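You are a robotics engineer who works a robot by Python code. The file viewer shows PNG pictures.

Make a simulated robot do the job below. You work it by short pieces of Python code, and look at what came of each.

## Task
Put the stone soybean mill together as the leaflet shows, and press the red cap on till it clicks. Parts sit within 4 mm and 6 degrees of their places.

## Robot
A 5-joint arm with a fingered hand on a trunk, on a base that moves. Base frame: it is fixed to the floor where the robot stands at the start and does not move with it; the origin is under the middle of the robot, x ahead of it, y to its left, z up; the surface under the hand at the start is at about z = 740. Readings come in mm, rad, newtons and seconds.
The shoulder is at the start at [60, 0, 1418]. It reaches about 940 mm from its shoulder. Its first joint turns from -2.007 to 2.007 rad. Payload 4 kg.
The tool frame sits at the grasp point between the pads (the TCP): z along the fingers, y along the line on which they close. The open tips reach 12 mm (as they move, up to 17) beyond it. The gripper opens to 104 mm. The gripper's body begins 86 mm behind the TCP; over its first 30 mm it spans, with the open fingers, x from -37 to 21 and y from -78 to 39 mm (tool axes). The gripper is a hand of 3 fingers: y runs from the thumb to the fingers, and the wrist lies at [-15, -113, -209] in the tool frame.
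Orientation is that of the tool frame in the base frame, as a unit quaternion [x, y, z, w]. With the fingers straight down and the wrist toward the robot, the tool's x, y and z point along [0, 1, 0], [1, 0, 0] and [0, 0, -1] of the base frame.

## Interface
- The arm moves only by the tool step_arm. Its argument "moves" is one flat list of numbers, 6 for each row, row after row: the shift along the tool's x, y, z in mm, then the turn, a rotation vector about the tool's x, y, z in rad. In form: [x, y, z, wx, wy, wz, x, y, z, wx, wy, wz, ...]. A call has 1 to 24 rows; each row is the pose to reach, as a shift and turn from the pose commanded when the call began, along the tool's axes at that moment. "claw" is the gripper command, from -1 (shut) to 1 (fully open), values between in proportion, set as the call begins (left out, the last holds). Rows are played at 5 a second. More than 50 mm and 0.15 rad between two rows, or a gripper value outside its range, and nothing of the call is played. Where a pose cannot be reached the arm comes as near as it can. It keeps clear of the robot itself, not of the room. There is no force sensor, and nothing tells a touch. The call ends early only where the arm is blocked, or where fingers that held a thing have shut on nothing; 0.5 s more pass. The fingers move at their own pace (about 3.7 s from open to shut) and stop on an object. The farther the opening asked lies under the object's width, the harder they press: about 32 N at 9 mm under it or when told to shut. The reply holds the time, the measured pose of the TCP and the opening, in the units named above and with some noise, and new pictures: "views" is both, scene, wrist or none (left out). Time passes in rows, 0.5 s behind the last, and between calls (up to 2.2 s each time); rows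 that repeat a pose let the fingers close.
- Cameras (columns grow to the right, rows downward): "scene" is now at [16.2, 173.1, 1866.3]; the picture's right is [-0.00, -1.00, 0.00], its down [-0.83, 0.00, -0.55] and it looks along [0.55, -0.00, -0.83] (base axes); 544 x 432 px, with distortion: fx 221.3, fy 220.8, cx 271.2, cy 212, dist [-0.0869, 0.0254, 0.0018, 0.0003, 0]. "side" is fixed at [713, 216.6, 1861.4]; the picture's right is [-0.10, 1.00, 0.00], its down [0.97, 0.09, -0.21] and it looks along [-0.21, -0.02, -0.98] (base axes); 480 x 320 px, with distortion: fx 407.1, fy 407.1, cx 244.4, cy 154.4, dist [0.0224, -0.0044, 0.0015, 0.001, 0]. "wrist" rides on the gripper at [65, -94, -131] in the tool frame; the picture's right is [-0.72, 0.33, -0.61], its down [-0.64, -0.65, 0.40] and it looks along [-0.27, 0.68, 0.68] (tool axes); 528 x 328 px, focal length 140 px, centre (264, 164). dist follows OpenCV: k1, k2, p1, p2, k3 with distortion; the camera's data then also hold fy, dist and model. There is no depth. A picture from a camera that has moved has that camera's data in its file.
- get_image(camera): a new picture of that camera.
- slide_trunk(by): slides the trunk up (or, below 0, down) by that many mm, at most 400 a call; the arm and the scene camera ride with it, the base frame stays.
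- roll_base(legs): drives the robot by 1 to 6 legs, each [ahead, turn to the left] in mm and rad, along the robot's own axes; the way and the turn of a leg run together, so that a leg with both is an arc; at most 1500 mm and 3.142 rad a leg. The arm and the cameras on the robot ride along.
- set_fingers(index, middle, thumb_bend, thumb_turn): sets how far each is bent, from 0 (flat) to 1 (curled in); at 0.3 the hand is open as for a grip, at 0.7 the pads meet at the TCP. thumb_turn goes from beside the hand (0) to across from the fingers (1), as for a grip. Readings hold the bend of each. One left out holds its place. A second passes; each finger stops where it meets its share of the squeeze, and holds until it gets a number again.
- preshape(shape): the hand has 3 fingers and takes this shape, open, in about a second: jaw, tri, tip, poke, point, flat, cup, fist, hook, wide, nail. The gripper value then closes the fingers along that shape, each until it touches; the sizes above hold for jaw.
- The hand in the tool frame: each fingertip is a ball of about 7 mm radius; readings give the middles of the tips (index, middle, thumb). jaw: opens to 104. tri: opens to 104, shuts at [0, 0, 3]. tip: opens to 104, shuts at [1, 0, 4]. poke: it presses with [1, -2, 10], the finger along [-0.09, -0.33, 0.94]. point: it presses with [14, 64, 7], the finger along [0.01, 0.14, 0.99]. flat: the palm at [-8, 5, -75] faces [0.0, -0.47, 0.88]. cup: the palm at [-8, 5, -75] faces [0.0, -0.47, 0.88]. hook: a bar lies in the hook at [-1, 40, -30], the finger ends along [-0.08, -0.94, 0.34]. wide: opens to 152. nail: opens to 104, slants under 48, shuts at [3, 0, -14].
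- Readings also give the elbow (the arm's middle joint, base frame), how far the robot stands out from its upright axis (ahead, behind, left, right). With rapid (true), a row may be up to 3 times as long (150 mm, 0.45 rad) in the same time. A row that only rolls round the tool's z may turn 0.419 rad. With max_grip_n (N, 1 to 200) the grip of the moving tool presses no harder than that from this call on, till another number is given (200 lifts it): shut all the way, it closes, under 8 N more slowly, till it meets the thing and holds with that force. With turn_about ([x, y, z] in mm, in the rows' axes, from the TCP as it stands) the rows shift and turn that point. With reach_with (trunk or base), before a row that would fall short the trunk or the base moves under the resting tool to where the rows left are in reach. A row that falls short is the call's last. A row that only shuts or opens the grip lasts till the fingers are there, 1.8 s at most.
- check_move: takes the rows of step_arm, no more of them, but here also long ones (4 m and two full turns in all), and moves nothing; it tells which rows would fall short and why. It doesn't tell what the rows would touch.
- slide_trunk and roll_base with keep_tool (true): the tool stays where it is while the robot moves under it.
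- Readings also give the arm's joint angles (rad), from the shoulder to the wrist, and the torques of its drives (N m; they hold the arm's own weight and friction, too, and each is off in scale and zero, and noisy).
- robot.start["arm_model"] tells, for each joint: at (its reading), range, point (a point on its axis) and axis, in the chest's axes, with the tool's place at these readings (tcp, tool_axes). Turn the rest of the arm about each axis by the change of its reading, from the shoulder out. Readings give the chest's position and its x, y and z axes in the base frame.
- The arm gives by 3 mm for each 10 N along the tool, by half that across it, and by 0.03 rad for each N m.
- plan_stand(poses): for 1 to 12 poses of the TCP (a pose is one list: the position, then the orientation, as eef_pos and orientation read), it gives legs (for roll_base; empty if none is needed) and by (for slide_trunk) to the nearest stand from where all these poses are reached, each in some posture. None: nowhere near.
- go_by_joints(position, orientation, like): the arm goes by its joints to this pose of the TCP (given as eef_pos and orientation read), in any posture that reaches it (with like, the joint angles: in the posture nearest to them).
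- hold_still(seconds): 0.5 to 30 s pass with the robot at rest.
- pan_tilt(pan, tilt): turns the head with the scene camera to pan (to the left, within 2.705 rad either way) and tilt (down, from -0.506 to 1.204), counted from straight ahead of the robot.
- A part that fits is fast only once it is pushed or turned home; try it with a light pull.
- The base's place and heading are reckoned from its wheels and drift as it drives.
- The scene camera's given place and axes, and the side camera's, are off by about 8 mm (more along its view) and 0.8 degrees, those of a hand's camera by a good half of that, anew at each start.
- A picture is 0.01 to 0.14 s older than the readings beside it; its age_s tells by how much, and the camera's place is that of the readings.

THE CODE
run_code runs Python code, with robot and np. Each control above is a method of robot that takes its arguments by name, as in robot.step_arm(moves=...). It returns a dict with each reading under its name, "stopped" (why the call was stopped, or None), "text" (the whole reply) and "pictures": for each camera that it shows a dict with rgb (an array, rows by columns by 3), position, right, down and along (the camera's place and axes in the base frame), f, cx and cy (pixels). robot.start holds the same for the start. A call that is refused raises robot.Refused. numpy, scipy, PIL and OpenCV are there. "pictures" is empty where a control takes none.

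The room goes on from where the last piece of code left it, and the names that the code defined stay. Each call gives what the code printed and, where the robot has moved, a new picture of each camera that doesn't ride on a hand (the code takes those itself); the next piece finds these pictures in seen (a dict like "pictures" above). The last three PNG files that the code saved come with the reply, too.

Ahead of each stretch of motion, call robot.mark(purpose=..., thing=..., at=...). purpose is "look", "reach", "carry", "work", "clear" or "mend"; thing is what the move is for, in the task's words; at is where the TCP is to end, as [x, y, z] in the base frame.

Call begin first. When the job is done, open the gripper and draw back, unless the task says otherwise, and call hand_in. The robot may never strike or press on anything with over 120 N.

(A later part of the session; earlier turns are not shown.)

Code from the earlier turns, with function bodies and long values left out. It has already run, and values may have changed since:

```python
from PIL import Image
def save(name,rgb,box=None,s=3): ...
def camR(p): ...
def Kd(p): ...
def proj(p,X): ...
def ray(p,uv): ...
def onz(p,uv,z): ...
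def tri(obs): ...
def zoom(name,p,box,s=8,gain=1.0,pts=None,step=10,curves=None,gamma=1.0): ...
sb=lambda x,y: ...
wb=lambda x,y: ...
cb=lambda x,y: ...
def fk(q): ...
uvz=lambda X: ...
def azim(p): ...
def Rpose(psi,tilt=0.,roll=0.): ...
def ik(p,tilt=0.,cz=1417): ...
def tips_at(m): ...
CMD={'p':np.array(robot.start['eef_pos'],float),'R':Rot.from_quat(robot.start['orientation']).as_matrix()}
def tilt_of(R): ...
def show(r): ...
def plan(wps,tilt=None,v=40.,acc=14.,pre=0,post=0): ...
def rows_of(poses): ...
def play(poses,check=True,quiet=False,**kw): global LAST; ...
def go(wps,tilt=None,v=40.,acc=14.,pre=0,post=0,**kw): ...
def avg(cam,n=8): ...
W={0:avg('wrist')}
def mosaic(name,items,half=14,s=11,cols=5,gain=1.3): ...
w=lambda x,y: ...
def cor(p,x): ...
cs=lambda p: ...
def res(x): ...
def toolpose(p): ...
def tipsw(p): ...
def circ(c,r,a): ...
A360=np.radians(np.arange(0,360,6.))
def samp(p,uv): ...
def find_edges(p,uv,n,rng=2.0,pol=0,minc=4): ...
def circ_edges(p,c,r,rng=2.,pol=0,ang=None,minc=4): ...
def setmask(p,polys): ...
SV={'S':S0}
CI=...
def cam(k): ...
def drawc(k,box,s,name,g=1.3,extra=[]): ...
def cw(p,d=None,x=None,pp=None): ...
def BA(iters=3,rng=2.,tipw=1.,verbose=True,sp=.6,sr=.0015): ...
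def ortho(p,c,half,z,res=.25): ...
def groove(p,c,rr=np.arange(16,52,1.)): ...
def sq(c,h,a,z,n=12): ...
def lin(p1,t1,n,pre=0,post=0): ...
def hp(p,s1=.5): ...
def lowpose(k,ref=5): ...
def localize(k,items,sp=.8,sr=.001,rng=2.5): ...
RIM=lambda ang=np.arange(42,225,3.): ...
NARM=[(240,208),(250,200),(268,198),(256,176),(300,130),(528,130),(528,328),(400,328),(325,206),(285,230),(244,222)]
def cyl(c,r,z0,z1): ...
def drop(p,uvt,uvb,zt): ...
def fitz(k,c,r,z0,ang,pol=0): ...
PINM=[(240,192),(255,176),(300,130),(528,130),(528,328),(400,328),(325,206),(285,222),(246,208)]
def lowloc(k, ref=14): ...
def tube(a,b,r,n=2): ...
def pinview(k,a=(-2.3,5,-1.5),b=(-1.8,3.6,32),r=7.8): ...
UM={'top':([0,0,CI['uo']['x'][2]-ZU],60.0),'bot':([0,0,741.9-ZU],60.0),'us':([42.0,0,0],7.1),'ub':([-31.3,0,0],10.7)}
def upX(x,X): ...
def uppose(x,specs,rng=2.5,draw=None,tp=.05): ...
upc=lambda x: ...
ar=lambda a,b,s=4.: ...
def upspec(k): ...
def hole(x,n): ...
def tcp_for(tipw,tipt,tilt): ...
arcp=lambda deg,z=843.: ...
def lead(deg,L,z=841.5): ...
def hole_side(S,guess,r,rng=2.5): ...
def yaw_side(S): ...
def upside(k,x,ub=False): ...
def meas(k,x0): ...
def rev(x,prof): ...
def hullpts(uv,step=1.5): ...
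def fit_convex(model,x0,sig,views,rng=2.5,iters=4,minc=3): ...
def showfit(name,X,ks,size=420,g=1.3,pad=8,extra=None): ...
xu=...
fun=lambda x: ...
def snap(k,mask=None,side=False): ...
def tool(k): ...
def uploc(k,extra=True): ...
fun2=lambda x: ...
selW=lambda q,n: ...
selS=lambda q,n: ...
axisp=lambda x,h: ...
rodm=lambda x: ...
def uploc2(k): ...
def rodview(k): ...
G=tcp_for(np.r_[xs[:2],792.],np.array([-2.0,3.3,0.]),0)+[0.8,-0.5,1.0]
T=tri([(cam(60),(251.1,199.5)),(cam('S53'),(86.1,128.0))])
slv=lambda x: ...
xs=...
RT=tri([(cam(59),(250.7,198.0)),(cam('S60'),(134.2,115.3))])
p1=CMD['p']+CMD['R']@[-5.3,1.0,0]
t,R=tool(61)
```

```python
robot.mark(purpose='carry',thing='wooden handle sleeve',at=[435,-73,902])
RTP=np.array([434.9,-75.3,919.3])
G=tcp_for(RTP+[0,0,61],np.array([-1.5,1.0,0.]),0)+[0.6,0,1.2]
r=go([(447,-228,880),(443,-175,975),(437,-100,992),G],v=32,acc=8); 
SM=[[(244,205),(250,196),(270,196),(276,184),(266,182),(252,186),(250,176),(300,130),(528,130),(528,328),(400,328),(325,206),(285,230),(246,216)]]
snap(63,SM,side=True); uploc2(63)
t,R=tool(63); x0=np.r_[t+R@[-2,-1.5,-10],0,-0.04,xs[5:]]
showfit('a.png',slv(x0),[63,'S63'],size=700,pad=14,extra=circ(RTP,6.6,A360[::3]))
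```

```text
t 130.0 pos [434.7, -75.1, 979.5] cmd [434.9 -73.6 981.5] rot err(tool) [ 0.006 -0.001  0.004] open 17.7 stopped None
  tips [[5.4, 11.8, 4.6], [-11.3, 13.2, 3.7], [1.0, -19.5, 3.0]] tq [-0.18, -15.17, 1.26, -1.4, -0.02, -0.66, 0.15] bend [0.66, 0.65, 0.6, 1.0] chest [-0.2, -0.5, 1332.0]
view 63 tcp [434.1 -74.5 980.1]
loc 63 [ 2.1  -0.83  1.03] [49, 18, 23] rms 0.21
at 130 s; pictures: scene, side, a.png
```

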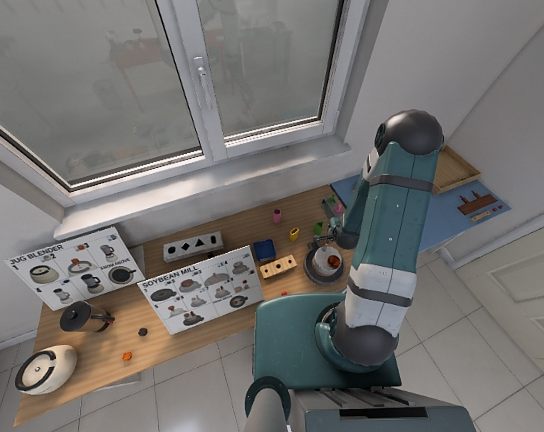

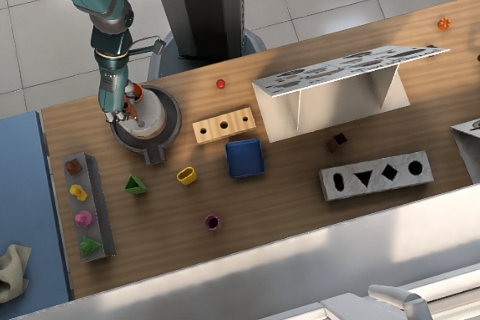

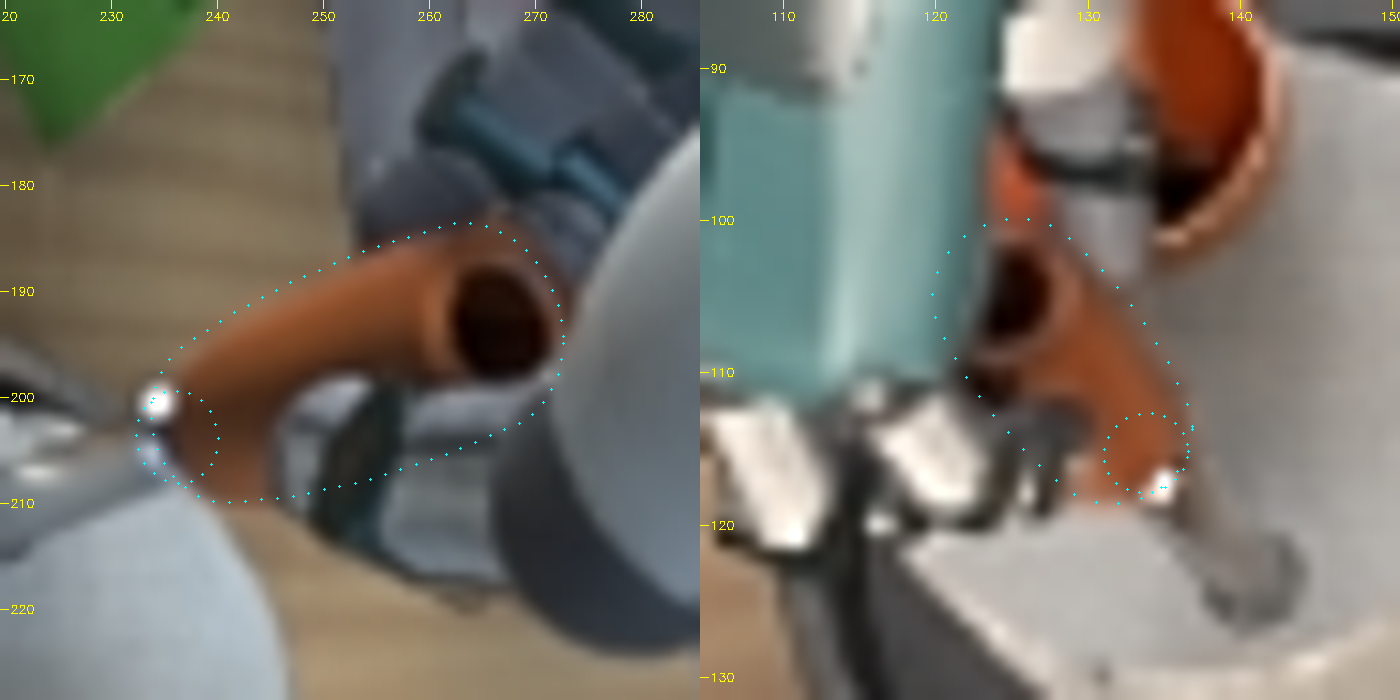

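```python
_cam=cam
def cam(k):
    if isinstance(k,tuple):
        p=dict(_cam(k[0])); a=p['rgb']; red=(a[...,0]-a[...,1])/(a[...,0]+a[...,1]+20)*400; p['rgb']=np.repeat(red[...,None],3,2); return p
    return _cam(k)
# same measure on the standing sleeve gives the shape
xs2=fit_convex(slv,xs,[.3,.3,.3,.001,.001,1,.5,1],[((60,),-1,None),(('S53',),-1,None)],rng=1.5)
def slvfit(k,x0):
    selS=lambda q,n:((n[:,0]>.5)&(n[:,1]<.1)&(q[:,1]>q[:,1].min()+6))|((n[:,1]>.85)&(n[:,0]<.25))
    x=fit_convex(slv,x0,[2,2,1,.05,.05,.05,.3,.05],[((k,),-1,lambda q,n:n[:,0]>-.93),(('S%d'%k,),-1,selS)],rng=1.8)
    print('top',x[:3].round(1),'bottom',axisp(x,-61).round(1),'rod',RTP); return x
x0[5:]=xs2[5:]; xh=slvfit(63,x0)
print('bore top',tri([(cam(63),(266.5,192.9)),(cam('S63'),(124.5,104.6))]))
showfit('a.png',slv(xh),[63,'S63'],size=700,pad=8,extra=np.vstack([circ(RTP,6.6,A360[::3]),circ(xh[:3],7.5,A360[::3])]))
```

```text
fit [ 447.477 -234.499  799.919   -0.       0.      11.153   60.905    1.495] [((60,), 39), (('S53',), 23)] [(-0.02, 0.11), (0.18, 0.41)] sd [0.14 0.21 0.26 0.   0.   0.15 0.46 0.28]
fit [435.929 -77.058 991.976  -0.023   0.012  11.16   60.9     1.493] [((63,), 29), (('S63',), 7)] [(0.0, 0.25), (-0.35, 0.17)] sd [0.7  0.73 0.82 0.01 0.01 0.05 0.3  0.05]
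top [435.9 -77.1 992. ] bottom [435.2 -78.4 931. ] rod [434.9 -75.3 919.3]
bore top (array([433.553, -77.407, 991.752]), [array([-0.2, -0.1]), array([-0.1, -0.1])])
at 130 s; pictures: a.png
```

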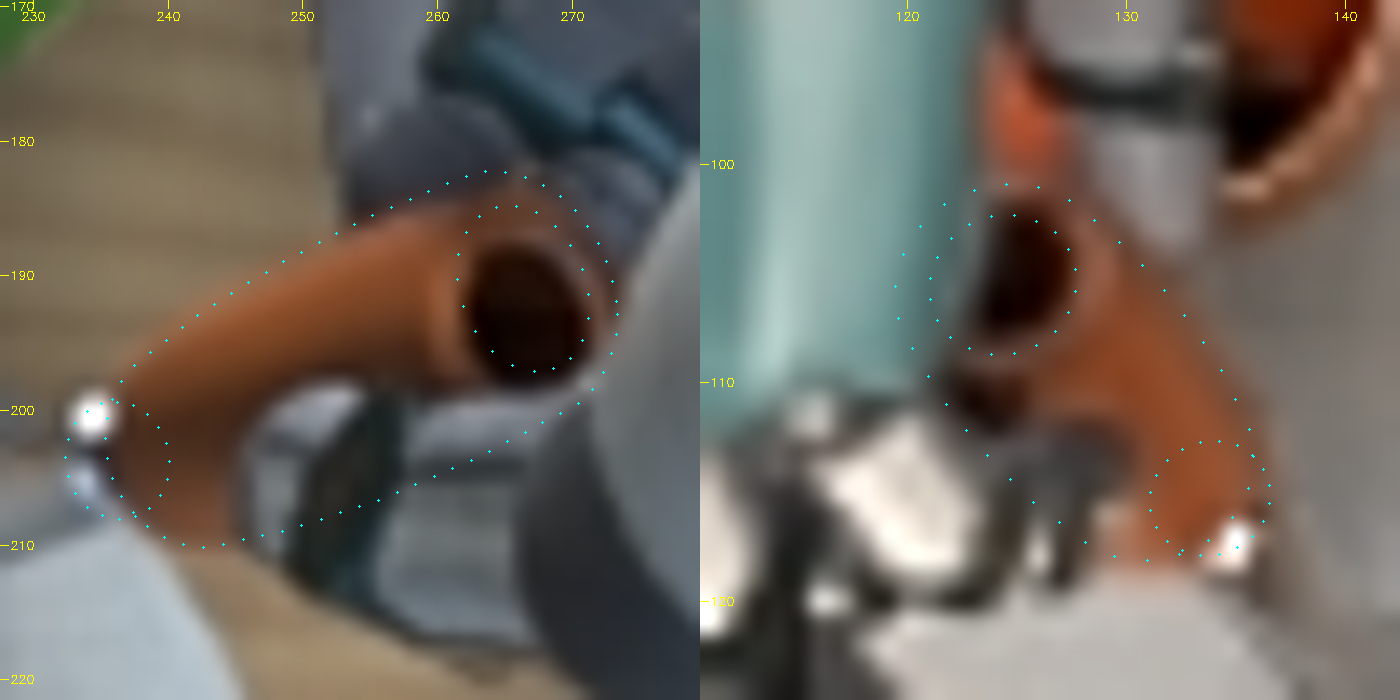

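```python
t,R=tool(63); sl_top=R.T@(np.array([433.6,-77.4,991.6])-t); sl_bot=R.T@(np.array([436,-78,930.7])-t)
def from_ends(a,b,rest):
    d=(a-b)/np.linalg.norm(a-b); return np.r_[a,-d[1],d[0],rest]
def slview(k):
    snap(k,SM,side=True); uploc2(k); t,R=tool(k); a,b=t+R@sl_top,t+R@sl_bot; print('top',a,'bot',b)
    x0=from_ends(a,b,xs[5:])
    showfit('a.png',slv(x0),[k,'S%d'%k],size=700,pad=8,extra=np.vstack([circ(RTP,6.6,A360[::3]),circ(a,7.5,A360[::3])]))
r=go([CMD['p']+[0.6,2.4,-4],CMD['p']+[0.6,2.4,-9]],tilt=-0.035,v=4,acc=3); slview(64)
```

```text
t 131.1 pos [434.7, -70.7, 969.9] cmd [435.5 -71.2 972.5] rot err(tool) [0.001 0.    0.004] open 17.5 stopped None
  tips [[5.4, 11.8, 4.6], [-12.2, 13.7, 3.6], [-0.2, -19.0, 3.3]] tq [0.35, -15.5, 1.21, -1.32, -0.05, -0.64, 0.1] bend [0.66, 0.65, 0.61, 1.0] chest [-0.3, -0.6, 1332.0]
view 64 tcp [434.7 -70.4 971. ]
loc 64 [ 0.47 -0.62 -0.49] [49, 18, 19] rms 0.17
top [433.54  -73.575 981.57 ] bot [434.292 -73.691 920.624]
at 131 s; pictures: scene, side, a.png
```

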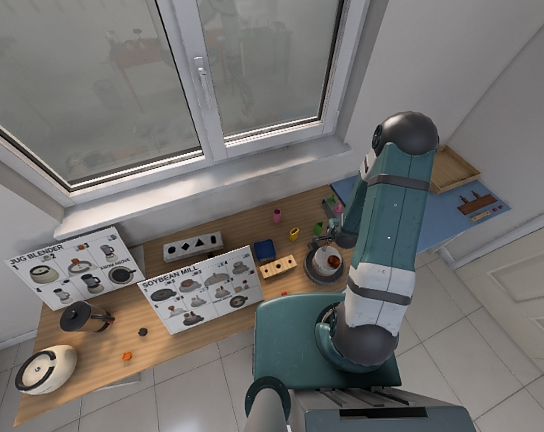

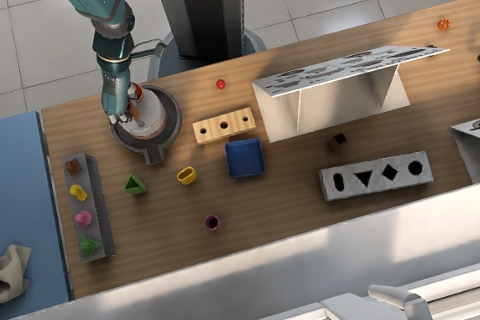

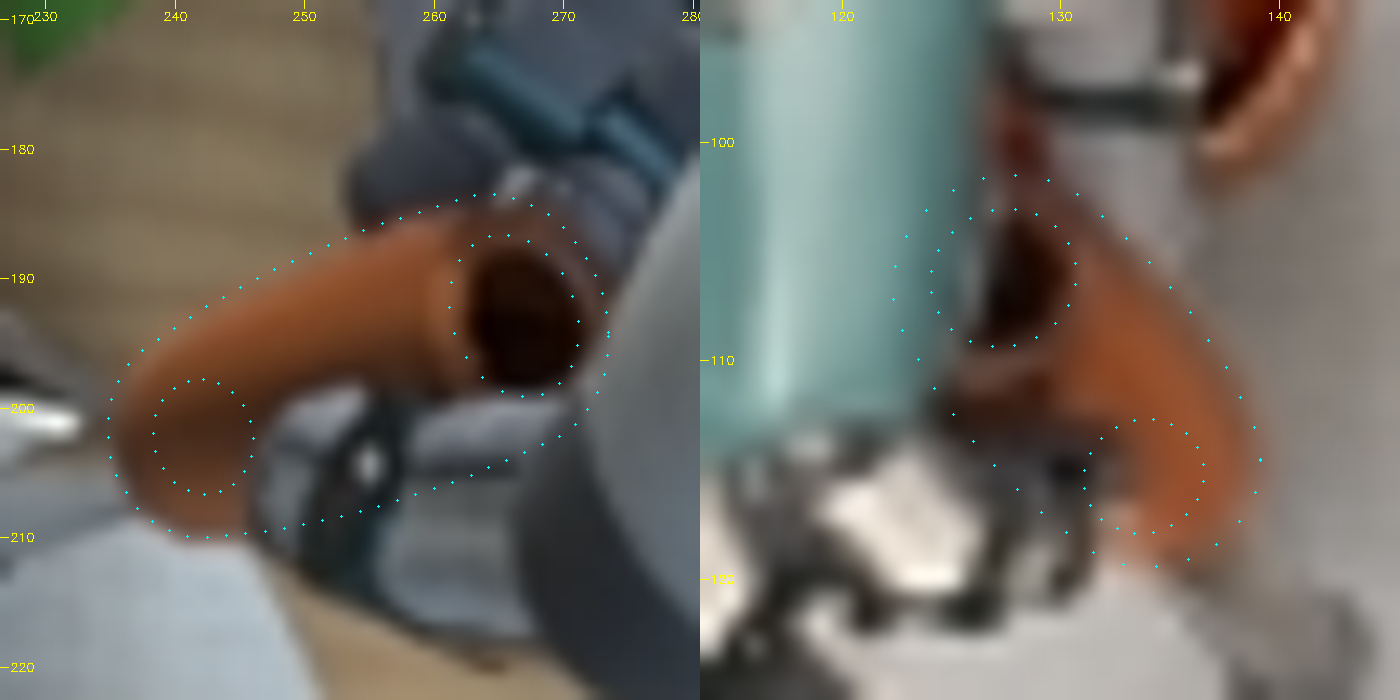

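```python
robot.mark(purpose='work',thing='wooden handle sleeve',at=[436,-72,902])
p1=CMD['p']+[0.5,-1.2,0]
poses=lin(p1,None,1,post=1); 
for i in range(1,6): p=p1+[0,0,-2.2*i]; poses.append((p,Rpose(azim(p),-0.035)))
r=play(poses); slview(65)
```

```text
t 132.8 pos [435.9, -70.8, 959.1] cmd [436.  -72.4 961.5] rot err(tool) [0.001 0.    0.001] open 17.5 stopped None
  tips [[5.4, 11.8, 4.6], [-12.2, 13.7, 3.6], [-0.2, -19.0, 3.3]] tq [0.54, -15.8, 1.54, -1.09, -0.04, -0.64, 0.09] bend [0.66, 0.65, 0.61, 1.0] chest [-0.3, -0.6, 1332.0]
view 65 tcp [435.5 -71.3 959.9]
loc 65 [0.99 1.12 0.55] [49, 18, 18] rms 0.22
top [434.389 -73.775 971.064] bot [435.114 -74.02  910.119]
at 133 s; pictures: scene, side, a.png
```

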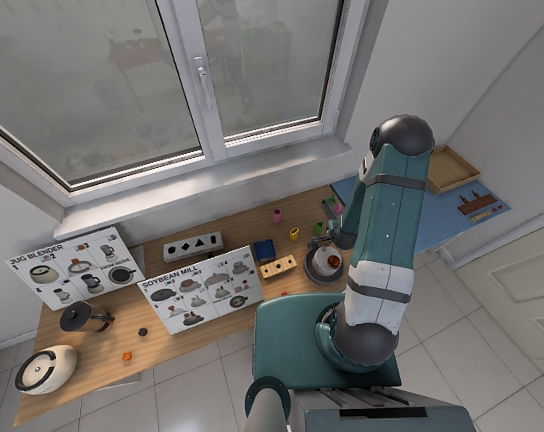

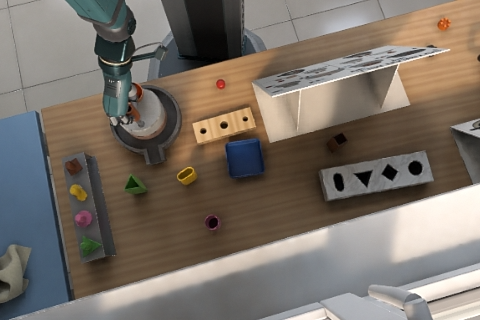

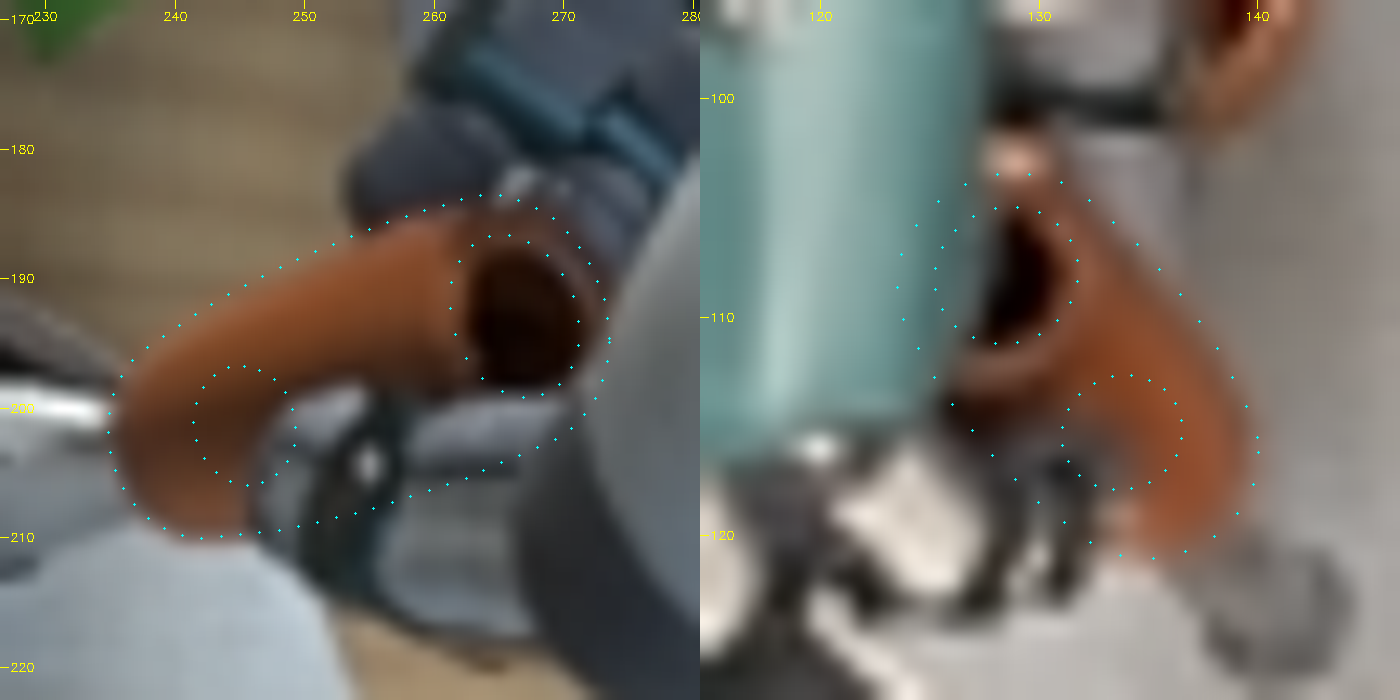

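```python
r=go([CMD['p']+[0.4,-0.9,-61]],v=7,acc=2.5); slview(66)
capm=lambda x:rev(x,[(x[5]*.62,0),(x[5],-x[6]*.33),(x[5],-x[6]*.7),(x[5]*.85,-x[6])])
print(tri([(cam(42),w(433,840)),(cam(1),w(191,752)),(cam('S53'),(220.2,83.6))]))
im=[zoom(None,W[42],(30,65,90,125),9,1.4),zoom(None,W[42],(130,272,186,328),9.645,1.1),zoom(None,W[50],(130,268,190,328),9,1.1)]
Image.fromarray(np.hstack([i[:540] for i in im])).save('b.png')
zoom('c.png',W[52],(0,0,528,328),2.8,1.2,step=20)
```

```text
t 135.7 pos [435.2, -73.1, 899.2] cmd [436.4 -73.3 900.5] rot err(tool) [ 0.001  0.    -0.001] open 17.8 stopped None
  tips [[5.4, 11.8, 4.6], [-12.2, 13.7, 3.6], [-0.2, -19.0, 3.3]] tq [0.71, -15.95, 1.74, -0.22, -0.04, -0.3, -0.03] bend [0.66, 0.65, 0.6, 1.0] chest [-0.3, -0.5, 1332.1]
view 66 tcp [435.7 -72.8 899.8]
loc 66 [-0.46  0.41  0.26] [49, 18, 13] rms 0.18
top [434.216 -74.894 910.407] bot [434.941 -75.235 849.462]
(array([263.894, 106.233, 748.839]), [array([ 0.2, -0.6]), array([ 1.1, -0.3]), array([ 0.2, -0.3])])
at 136 s; pictures: scene, side, a.png, b.png, c.png
```

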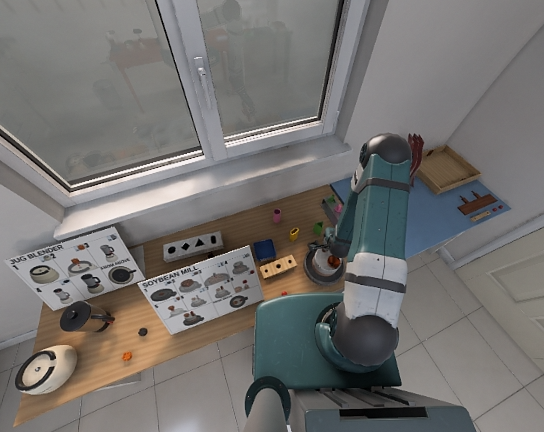

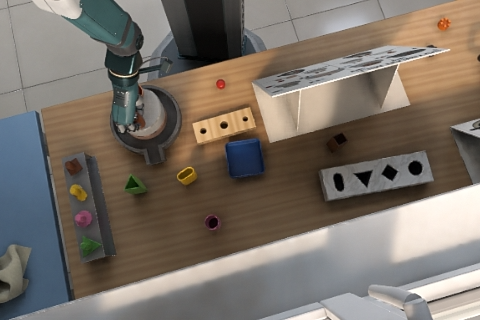

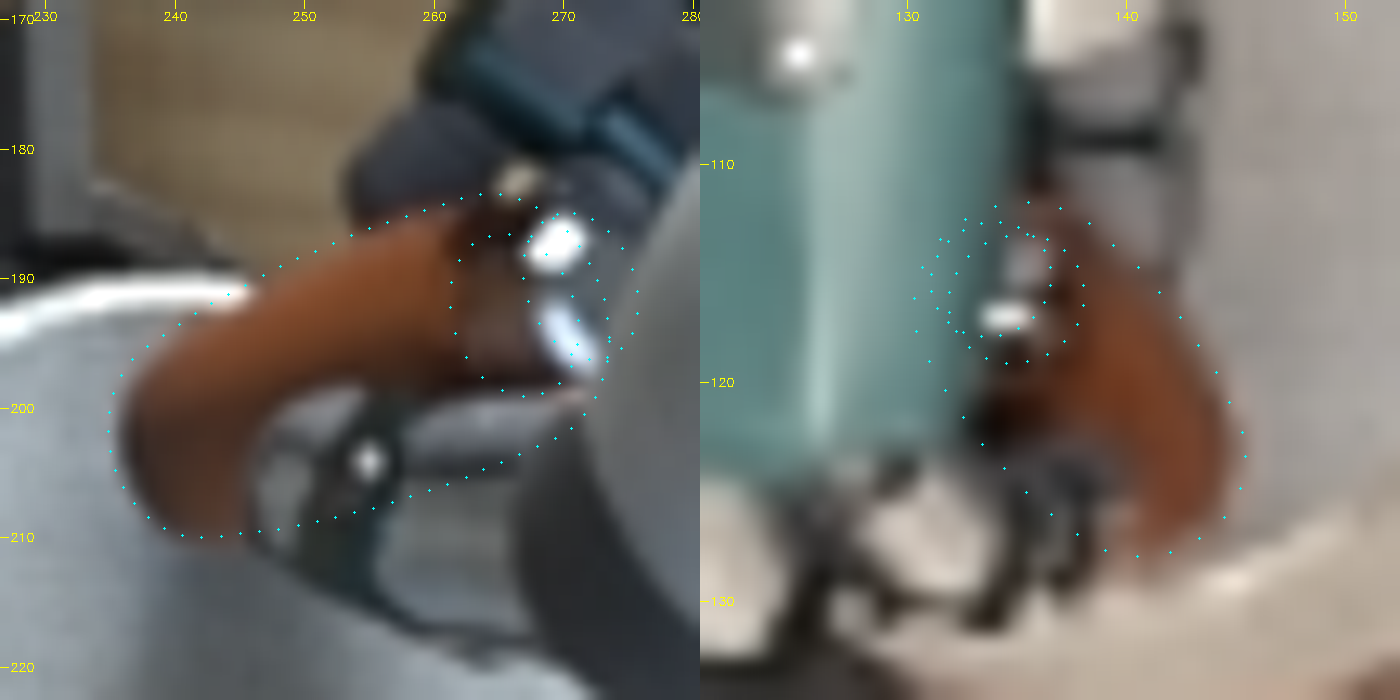

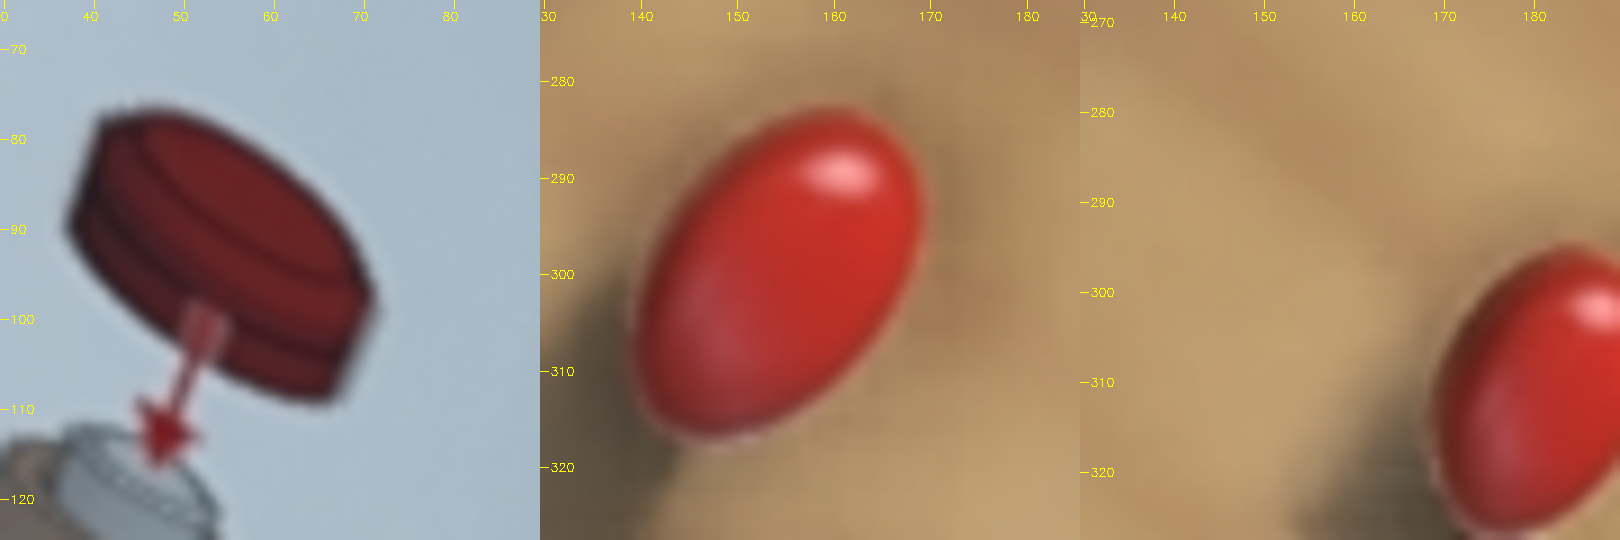

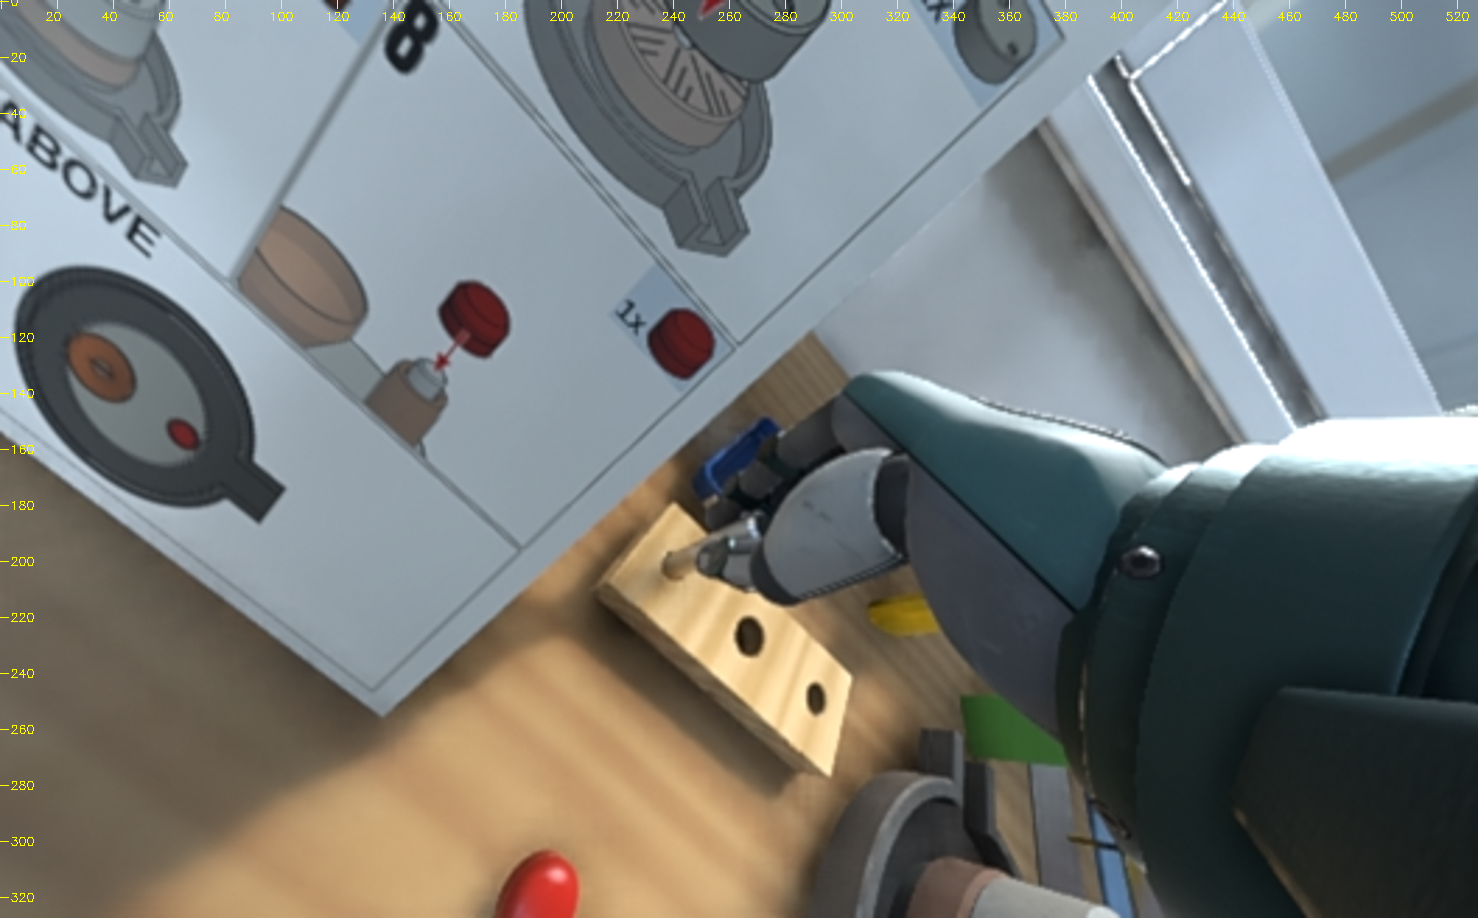

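```python
capm=lambda x:rev(x,[(x[7],0),(x[5]-.3,-3.5),(x[5],-x[6]*.6),(x[5]-.6,-x[6])])
xc=fit_convex(capm,[264,106.2,758,0,0,13.5,19,10],[3,3,3,.001,.001,1.5,3,1.5],[((k,),-1,None) for k in (42,1,3,50,'S53')],rng=2.5)
robot.mark(purpose='clear',thing='wooden handle sleeve',at=[436,-73,950])
r=go([CMD['p']+[0,0,48]],v=16,acc=6,pre=4,claw=-0.1); snap(67,[NARM]); uploc2(67)
robot.mark(purpose='reach',thing='red cap',at=[262,107,754])
G=tcp_for(np.r_[xc[:2],754.],np.array([-1.8,2.0,0.]),0)+[1.0,0,1.0]
r=go([(410,30,935),(320,98,860),G+[0,0,36]],tilt=0,v=34,acc=9); snap(68,[NARM],side=True)
showfit('a.png',capm(xc),[68,42,'S53'],size=500,pad=10,g=1.0)
zoom('b.png',SV['S68'],(105,75,175,145),10,1.2)
zoom('c.png',W[67],(215,175,275,225),14,1.2,step=5)
```

```text
fit [263.779 106.289 757.472  -0.     -0.     12.522  15.647  10.   ] [((42,), 65), ((1,), 54), ((3,), 79), ((50,), 49), (('S53',), 16)] [(0.15, 0.41), (0.0, 0.25), (-0.1, 0.42), (0.03, 0.66), (0.17, 0.5)] sd [0.05 0.05 0.28 0.   0.   0.06 0.69 1.5 ]
t 138.8 pos [436.6, -74.6, 946.5] cmd [436.4 -73.3 948.5] rot err(tool) [ 0.001  0.    -0.001] open 46.5 stopped None
  tips [[5.8, 30.6, 4.0], [-11.4, 30.6, 4.4], [-0.1, -31.1, 3.8]] tq [0.01, -15.12, 1.37, -1.08, -0.14, -0.54, 0.09] bend [0.52, 0.52, 0.52, 1.0] chest [-0.3, -0.6, 1332.0]
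view 67 tcp [435.8 -73.6 947.1]
loc 67 [ 1.32 -0.54 -0.58] [49, 18, 14] rms 0.17
t 142.1 pos [260.9, 106.7, 791.0] cmd [262.2 107.1 791. ] rot err(tool) [ 0.004  0.002 -0.001] open 46.5 stopped None
  tips [[5.8, 30.6, 4.0], [-11.4, 30.6, 4.4], [-0.1, -31.1, 3.8]] tq [-0.35, -13.89, 1.47, 2.98, -0.08, -0.74, 0.15] bend [0.52, 0.52, 0.52, 1.0] chest [-0.3, -0.5, 1332.0]
view 68 tcp [260.9 107.5 791.5]
at 142 s; pictures: scene, side, a.png, b.png, c.png
```

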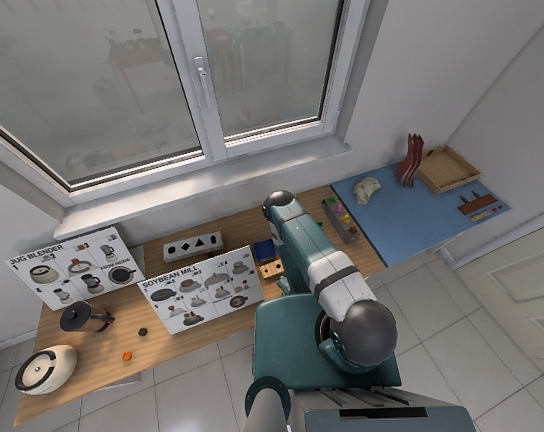

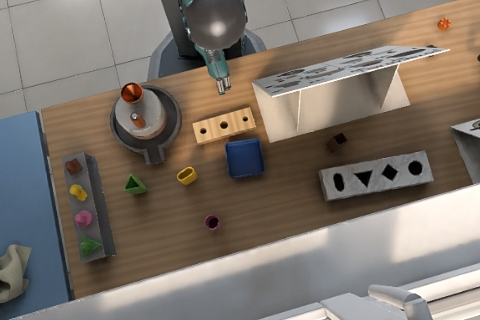

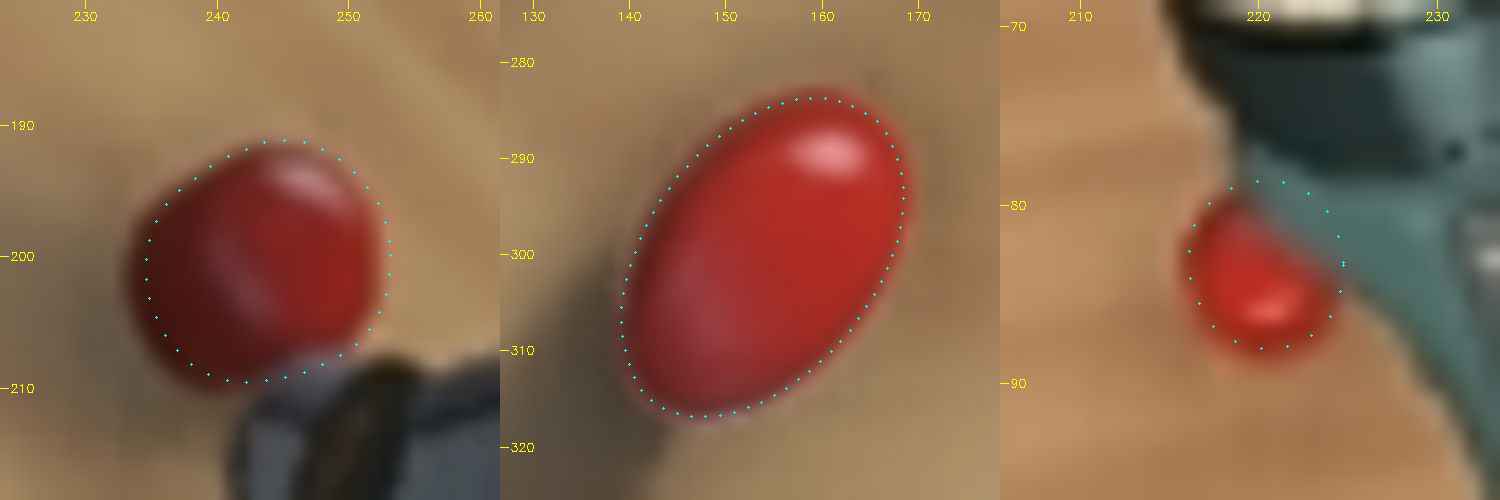

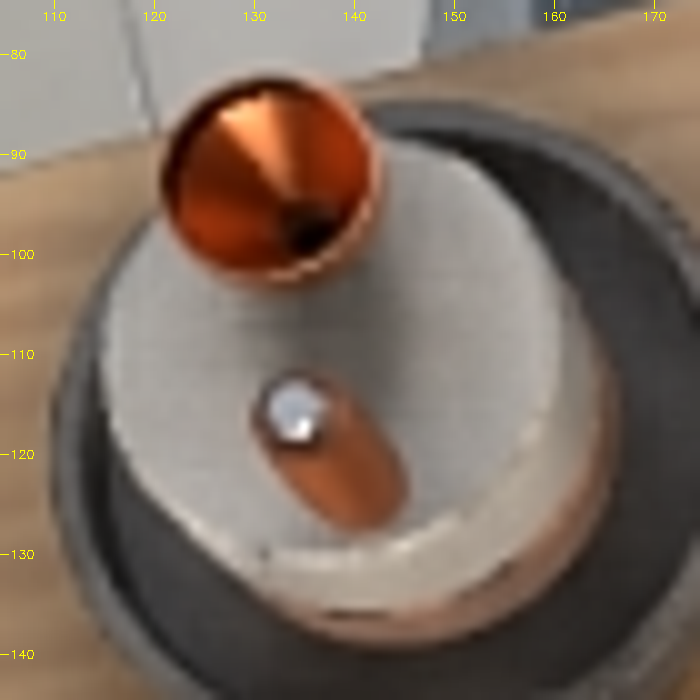

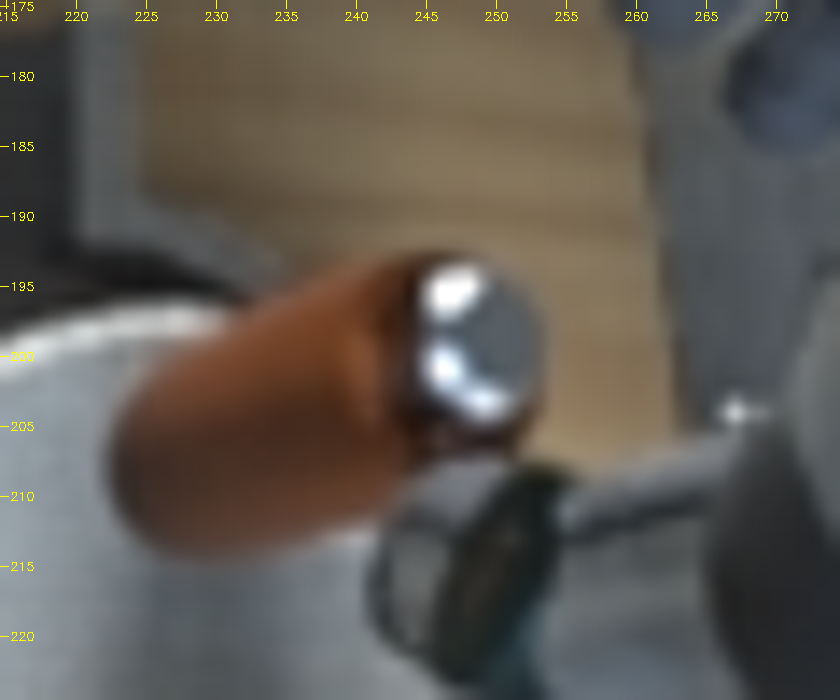

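```python
capm=lambda x:rev(x,[(x[7],0),(x[5]-.3,-3.5),(x[5],-x[6]*.6),(x[5]-.2,-x[6])])
xc=fit_convex(capm,[263.6,106.4,757.5,0,0,12.7,18,10],[3,3,3,.001,.001,1.5,3,1.5],[((k,),-1,None) for k in (68,68,42,1,'S')],rng=2.5)
showfit('a.png',capm(xc),[68,42,'S'],size=500,pad=6,g=1.0)
t,R=tool(68); print(R.T@(xc[:3]-t))
print(tri([(cam(67),(249.4,198.8)),(cam('S68'),(134.0,115.3))]))
```

```text
fit [263.744 106.181 757.501  -0.     -0.     12.287  17.595   9.391] [((68,), 27), ((68,), 27), ((42,), 65), ((1,), 54), (('S',), 20)] [(0.04, 0.35), (0.04, 0.35), (0.11, 0.51), (-0.03, 0.52), (0.1, 0.19)] sd [0.07 0.08 0.36 0.   0.   0.08 0.63 1.68]
[-2.381  2.153 34.024]
(array([434.9  , -74.983, 919.575]), [array([-0.1, -0.1]), array([-0.1, -0. ])])
at 142 s; pictures: a.png
```

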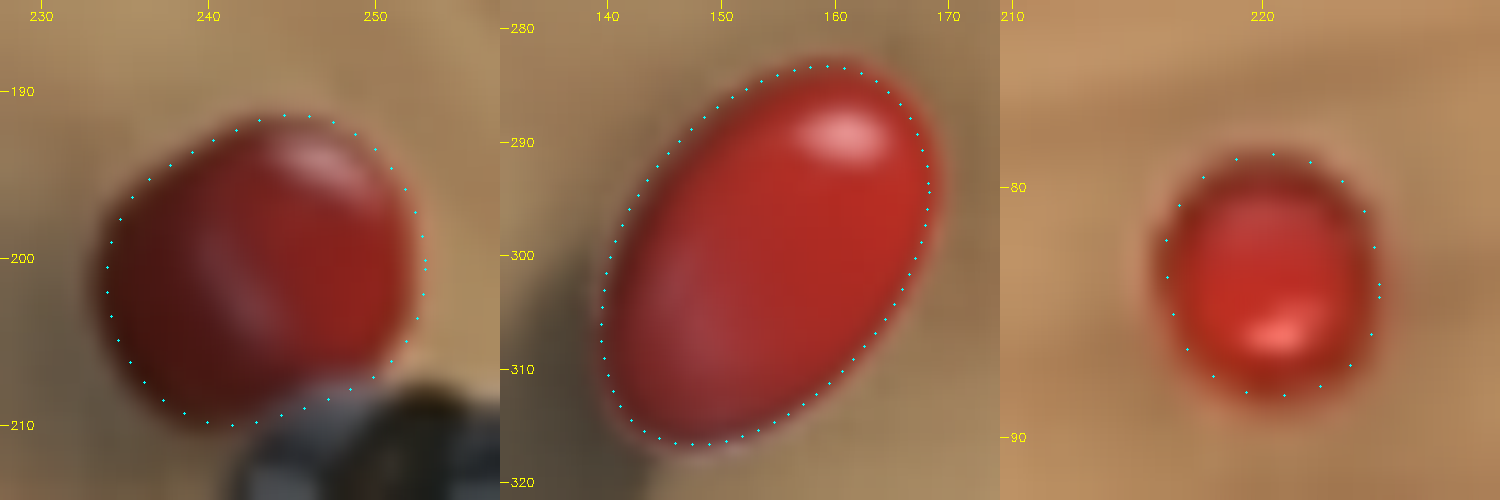

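```python
r=go([CMD['p']+CMD['R']@[0.2,0,36]],v=10,acc=4,claw=-0.25); snap(69,[NARM])
r=play(lin(CMD['p'],None,1),claw=-1,max_grip_n=14); snap(70,SM)
showfit('a.png',capm(xc),[69,70],size=600,pad=14,g=1.2)
```

```text
t 143.5 pos [261.1, 107.9, 754.5] cmd [262.1 107.3 755. ] rot err(tool) [0.004 0.002 0.   ] open 39.7 stopped None
  tips [[6.2, 27.0, 3.6], [-11.1, 26.1, 4.2], [-0.9, -27.0, 3.0]] tq [0.14, -13.38, 1.53, 2.6, -0.05, -0.67, 0.07] bend [0.55, 0.55, 0.54, 1.0] chest [-0.2, -0.6, 1332.0]
view 69 tcp [261.1 108.3 755.2]
t 145.2 pos [261.1, 107.9, 754.4] cmd [262.1 107.3 755. ] rot err(tool) [0.004 0.002 0.   ] open 17.8 stopped None
  tips [[5.5, 14.4, 3.6], [-12.5, 15.1, 4.0], [-0.4, -18.4, 2.6]] tq [0.14, -13.61, 1.3, 3.35, -0.01, -0.63, 0.06] bend [0.64, 0.64, 0.61, 1.0] chest [-0.3, -0.5, 1332.0]
view 70 tcp [261.  108.3 755.1]
at 145 s; pictures: scene, side, a.png
```

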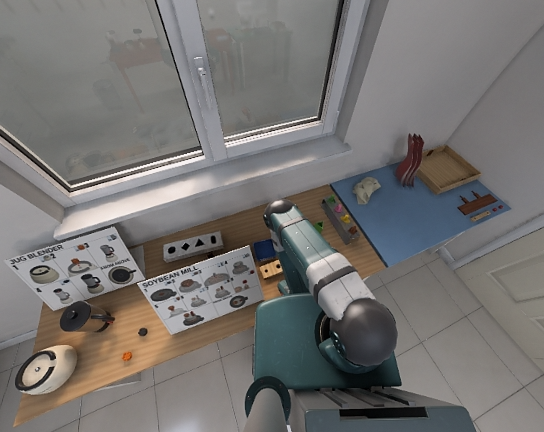

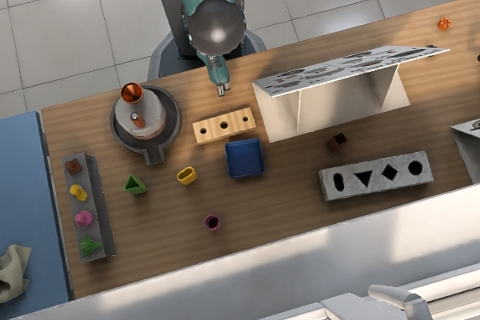

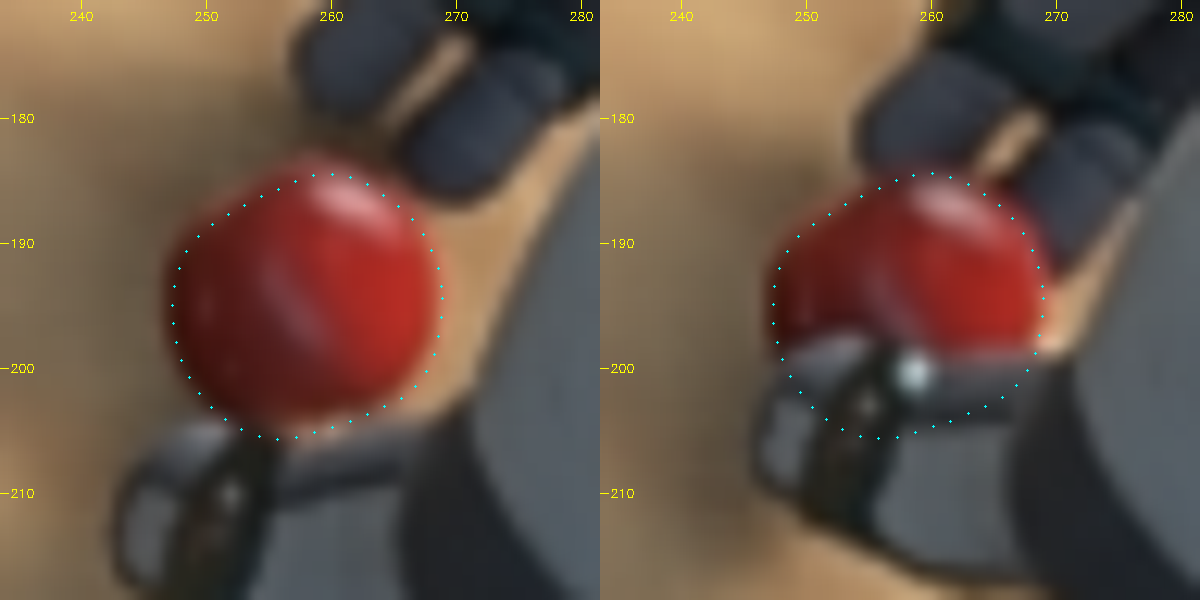

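```python
robot.mark(purpose='carry',thing='red cap',at=[433,-72,935])
RTP=np.array([434.9,-75.1,919.5])
G=tcp_for(RTP+[0,0,26],np.array([-2.7,2.3,0.]),0)+[0.5,0,1.5]
r=go([(272,106,820),(350,70,920),(420,-35,962),G],v=32,acc=7)
CM=[[(244,205),(250,195),(270,196),(276,184),(268,182),(262,178),(300,130),(528,130),(528,328),(400,328),(325,206),(285,230),(246,216)]]
snap(71,CM,side=True); uploc2(71)
t,R=tool(71); x0=np.r_[t+R@[-2.7,2.3,-2.6],0,0,12.6,18.3,9.4]; print(x0)
showfit('a.png',capm(x0),[71,'S71'],size=700,pad=10,extra=circ(RTP,6.6,A360[::3]))
```

```text
t 148.9 pos [434.4, -72.6, 945.0] cmd [433.8 -71.9 947. ] rot err(tool) [0.005 0.004 0.002] open 17.1 stopped None
  tips [[5.9, 14.0, 4.7], [-10.8, 13.9, 4.0], [0.0, -18.6, 2.6]] tq [0.66, -16.23, 1.44, -0.32, -0.03, -0.72, 0.08] bend [0.64, 0.64, 0.62, 1.0] chest [-0.1, -0.7, 1332.0]
view 71 tcp [434.2 -72.1 945.6]
loc 71 [0.17 0.24 0.02] [49, 18, 18] rms 0.19
[435.454 -74.872 948.321   0.      0.     12.6    18.3     9.4  ]
at 149 s; pictures: scene, side, a.png
```

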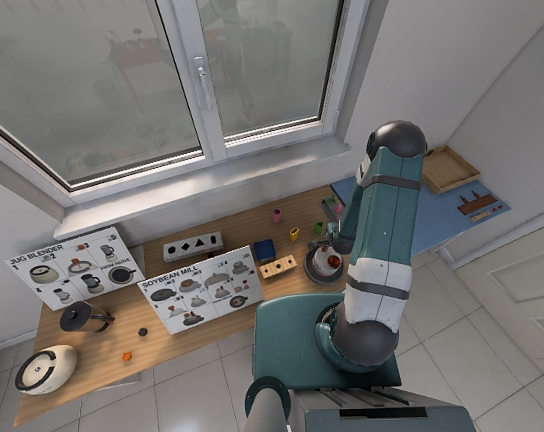

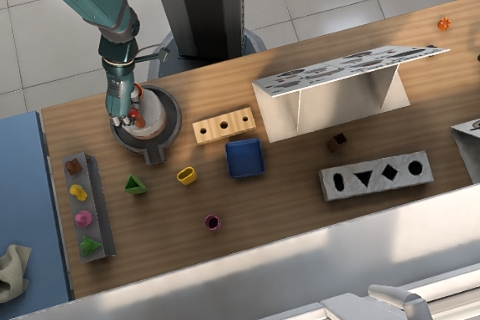

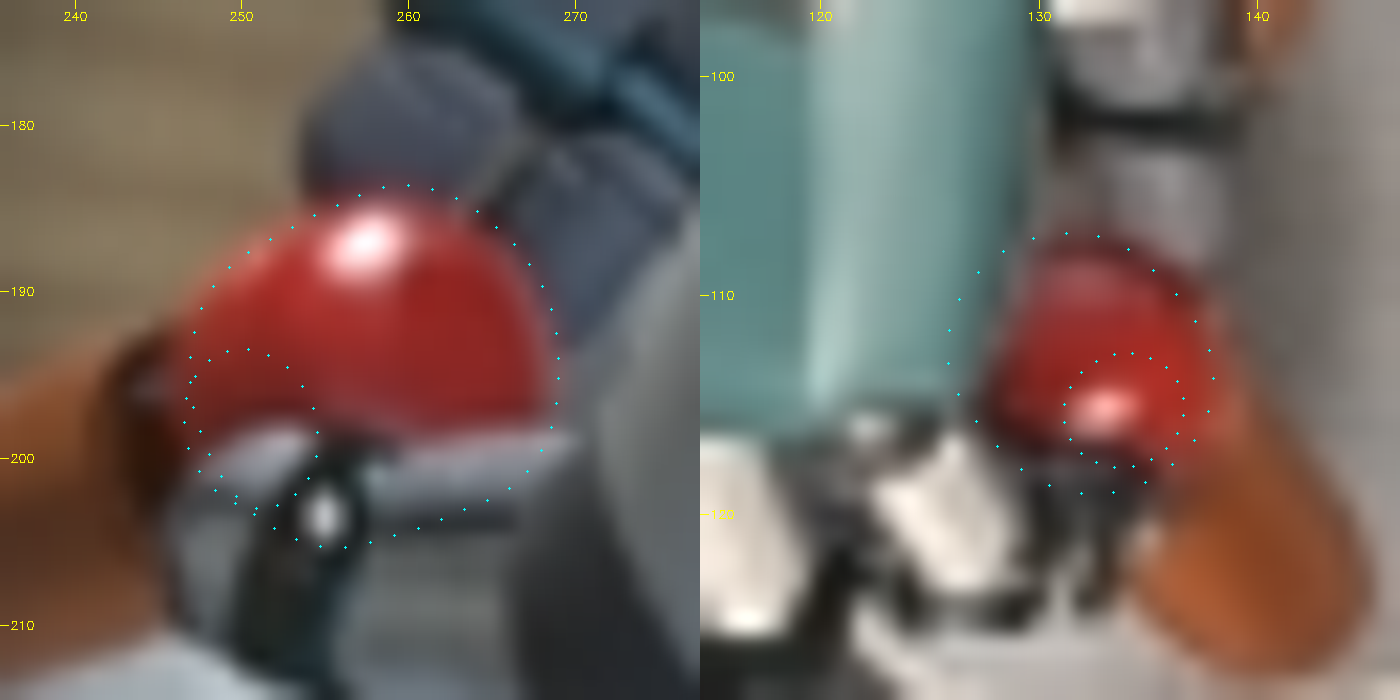

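```python
RP=(-1,1.6,-.6)
xc0=fit_convex(capm,[263.7,106.6,757.5,0,0,12.6,18.3,9.4],[2,2,.3,.001,.001,1.5,.5,1.],[(69,RP,None),('S',RP,None)],rng=1.8)
def capfit(k,x0):
    x=fit_convex(capm,x0,[2,2,1,.04,.04,.02,.02,.02],[(k,RP,None),('S%d'%k,RP,lambda q,n:(n[:,0]>-.1)&(n[:,1]<.6))],rng=1.8)
    print('cap top',x[:3].round(1),'bottom',axisp(x,-18.3).round(1),'rod',RTP); return x
setmask(W[71],[[(244,205),(248,197),(270,196),(274,184),(300,130),(528,130),(528,328),(400,328),(325,206),(285,230),(246,216)]])
x0[5:]=xc0[5:]; xh=capfit(71,x0)
t,R=tool(71); cap_t=R.T@(xh[:3]-t); print(cap_t)
showfit('a.png',capm(xh),[71,'S71'],size=600,pad=6,extra=circ(RTP,6.6,A360[::3]))
```

```text
fit [264.601 107.216 757.433  -0.      0.     12.422  18.328   9.4  ] [(69, 17), ('S', 20)] [(-0.1, 0.15), (0.36, 0.37)] sd [0.36 0.26 0.29 0.   0.   0.25 0.44 1.  ]
fit [435.618 -73.859 947.808  -0.01    0.048  12.424  18.329   9.401] [(71, 26), ('S71', 10)] [(-0.1, 0.22), (0.1, 0.17)] sd [0.53 0.47 0.47 0.03 0.04 0.02 0.02 0.02]
cap top [435.6 -73.9 947.8] bottom [434.7 -74.  929.5] rod [434.9 -75.1 919.5]
[-1.677  2.229 -2.086]
at 149 s; pictures: a.png
```

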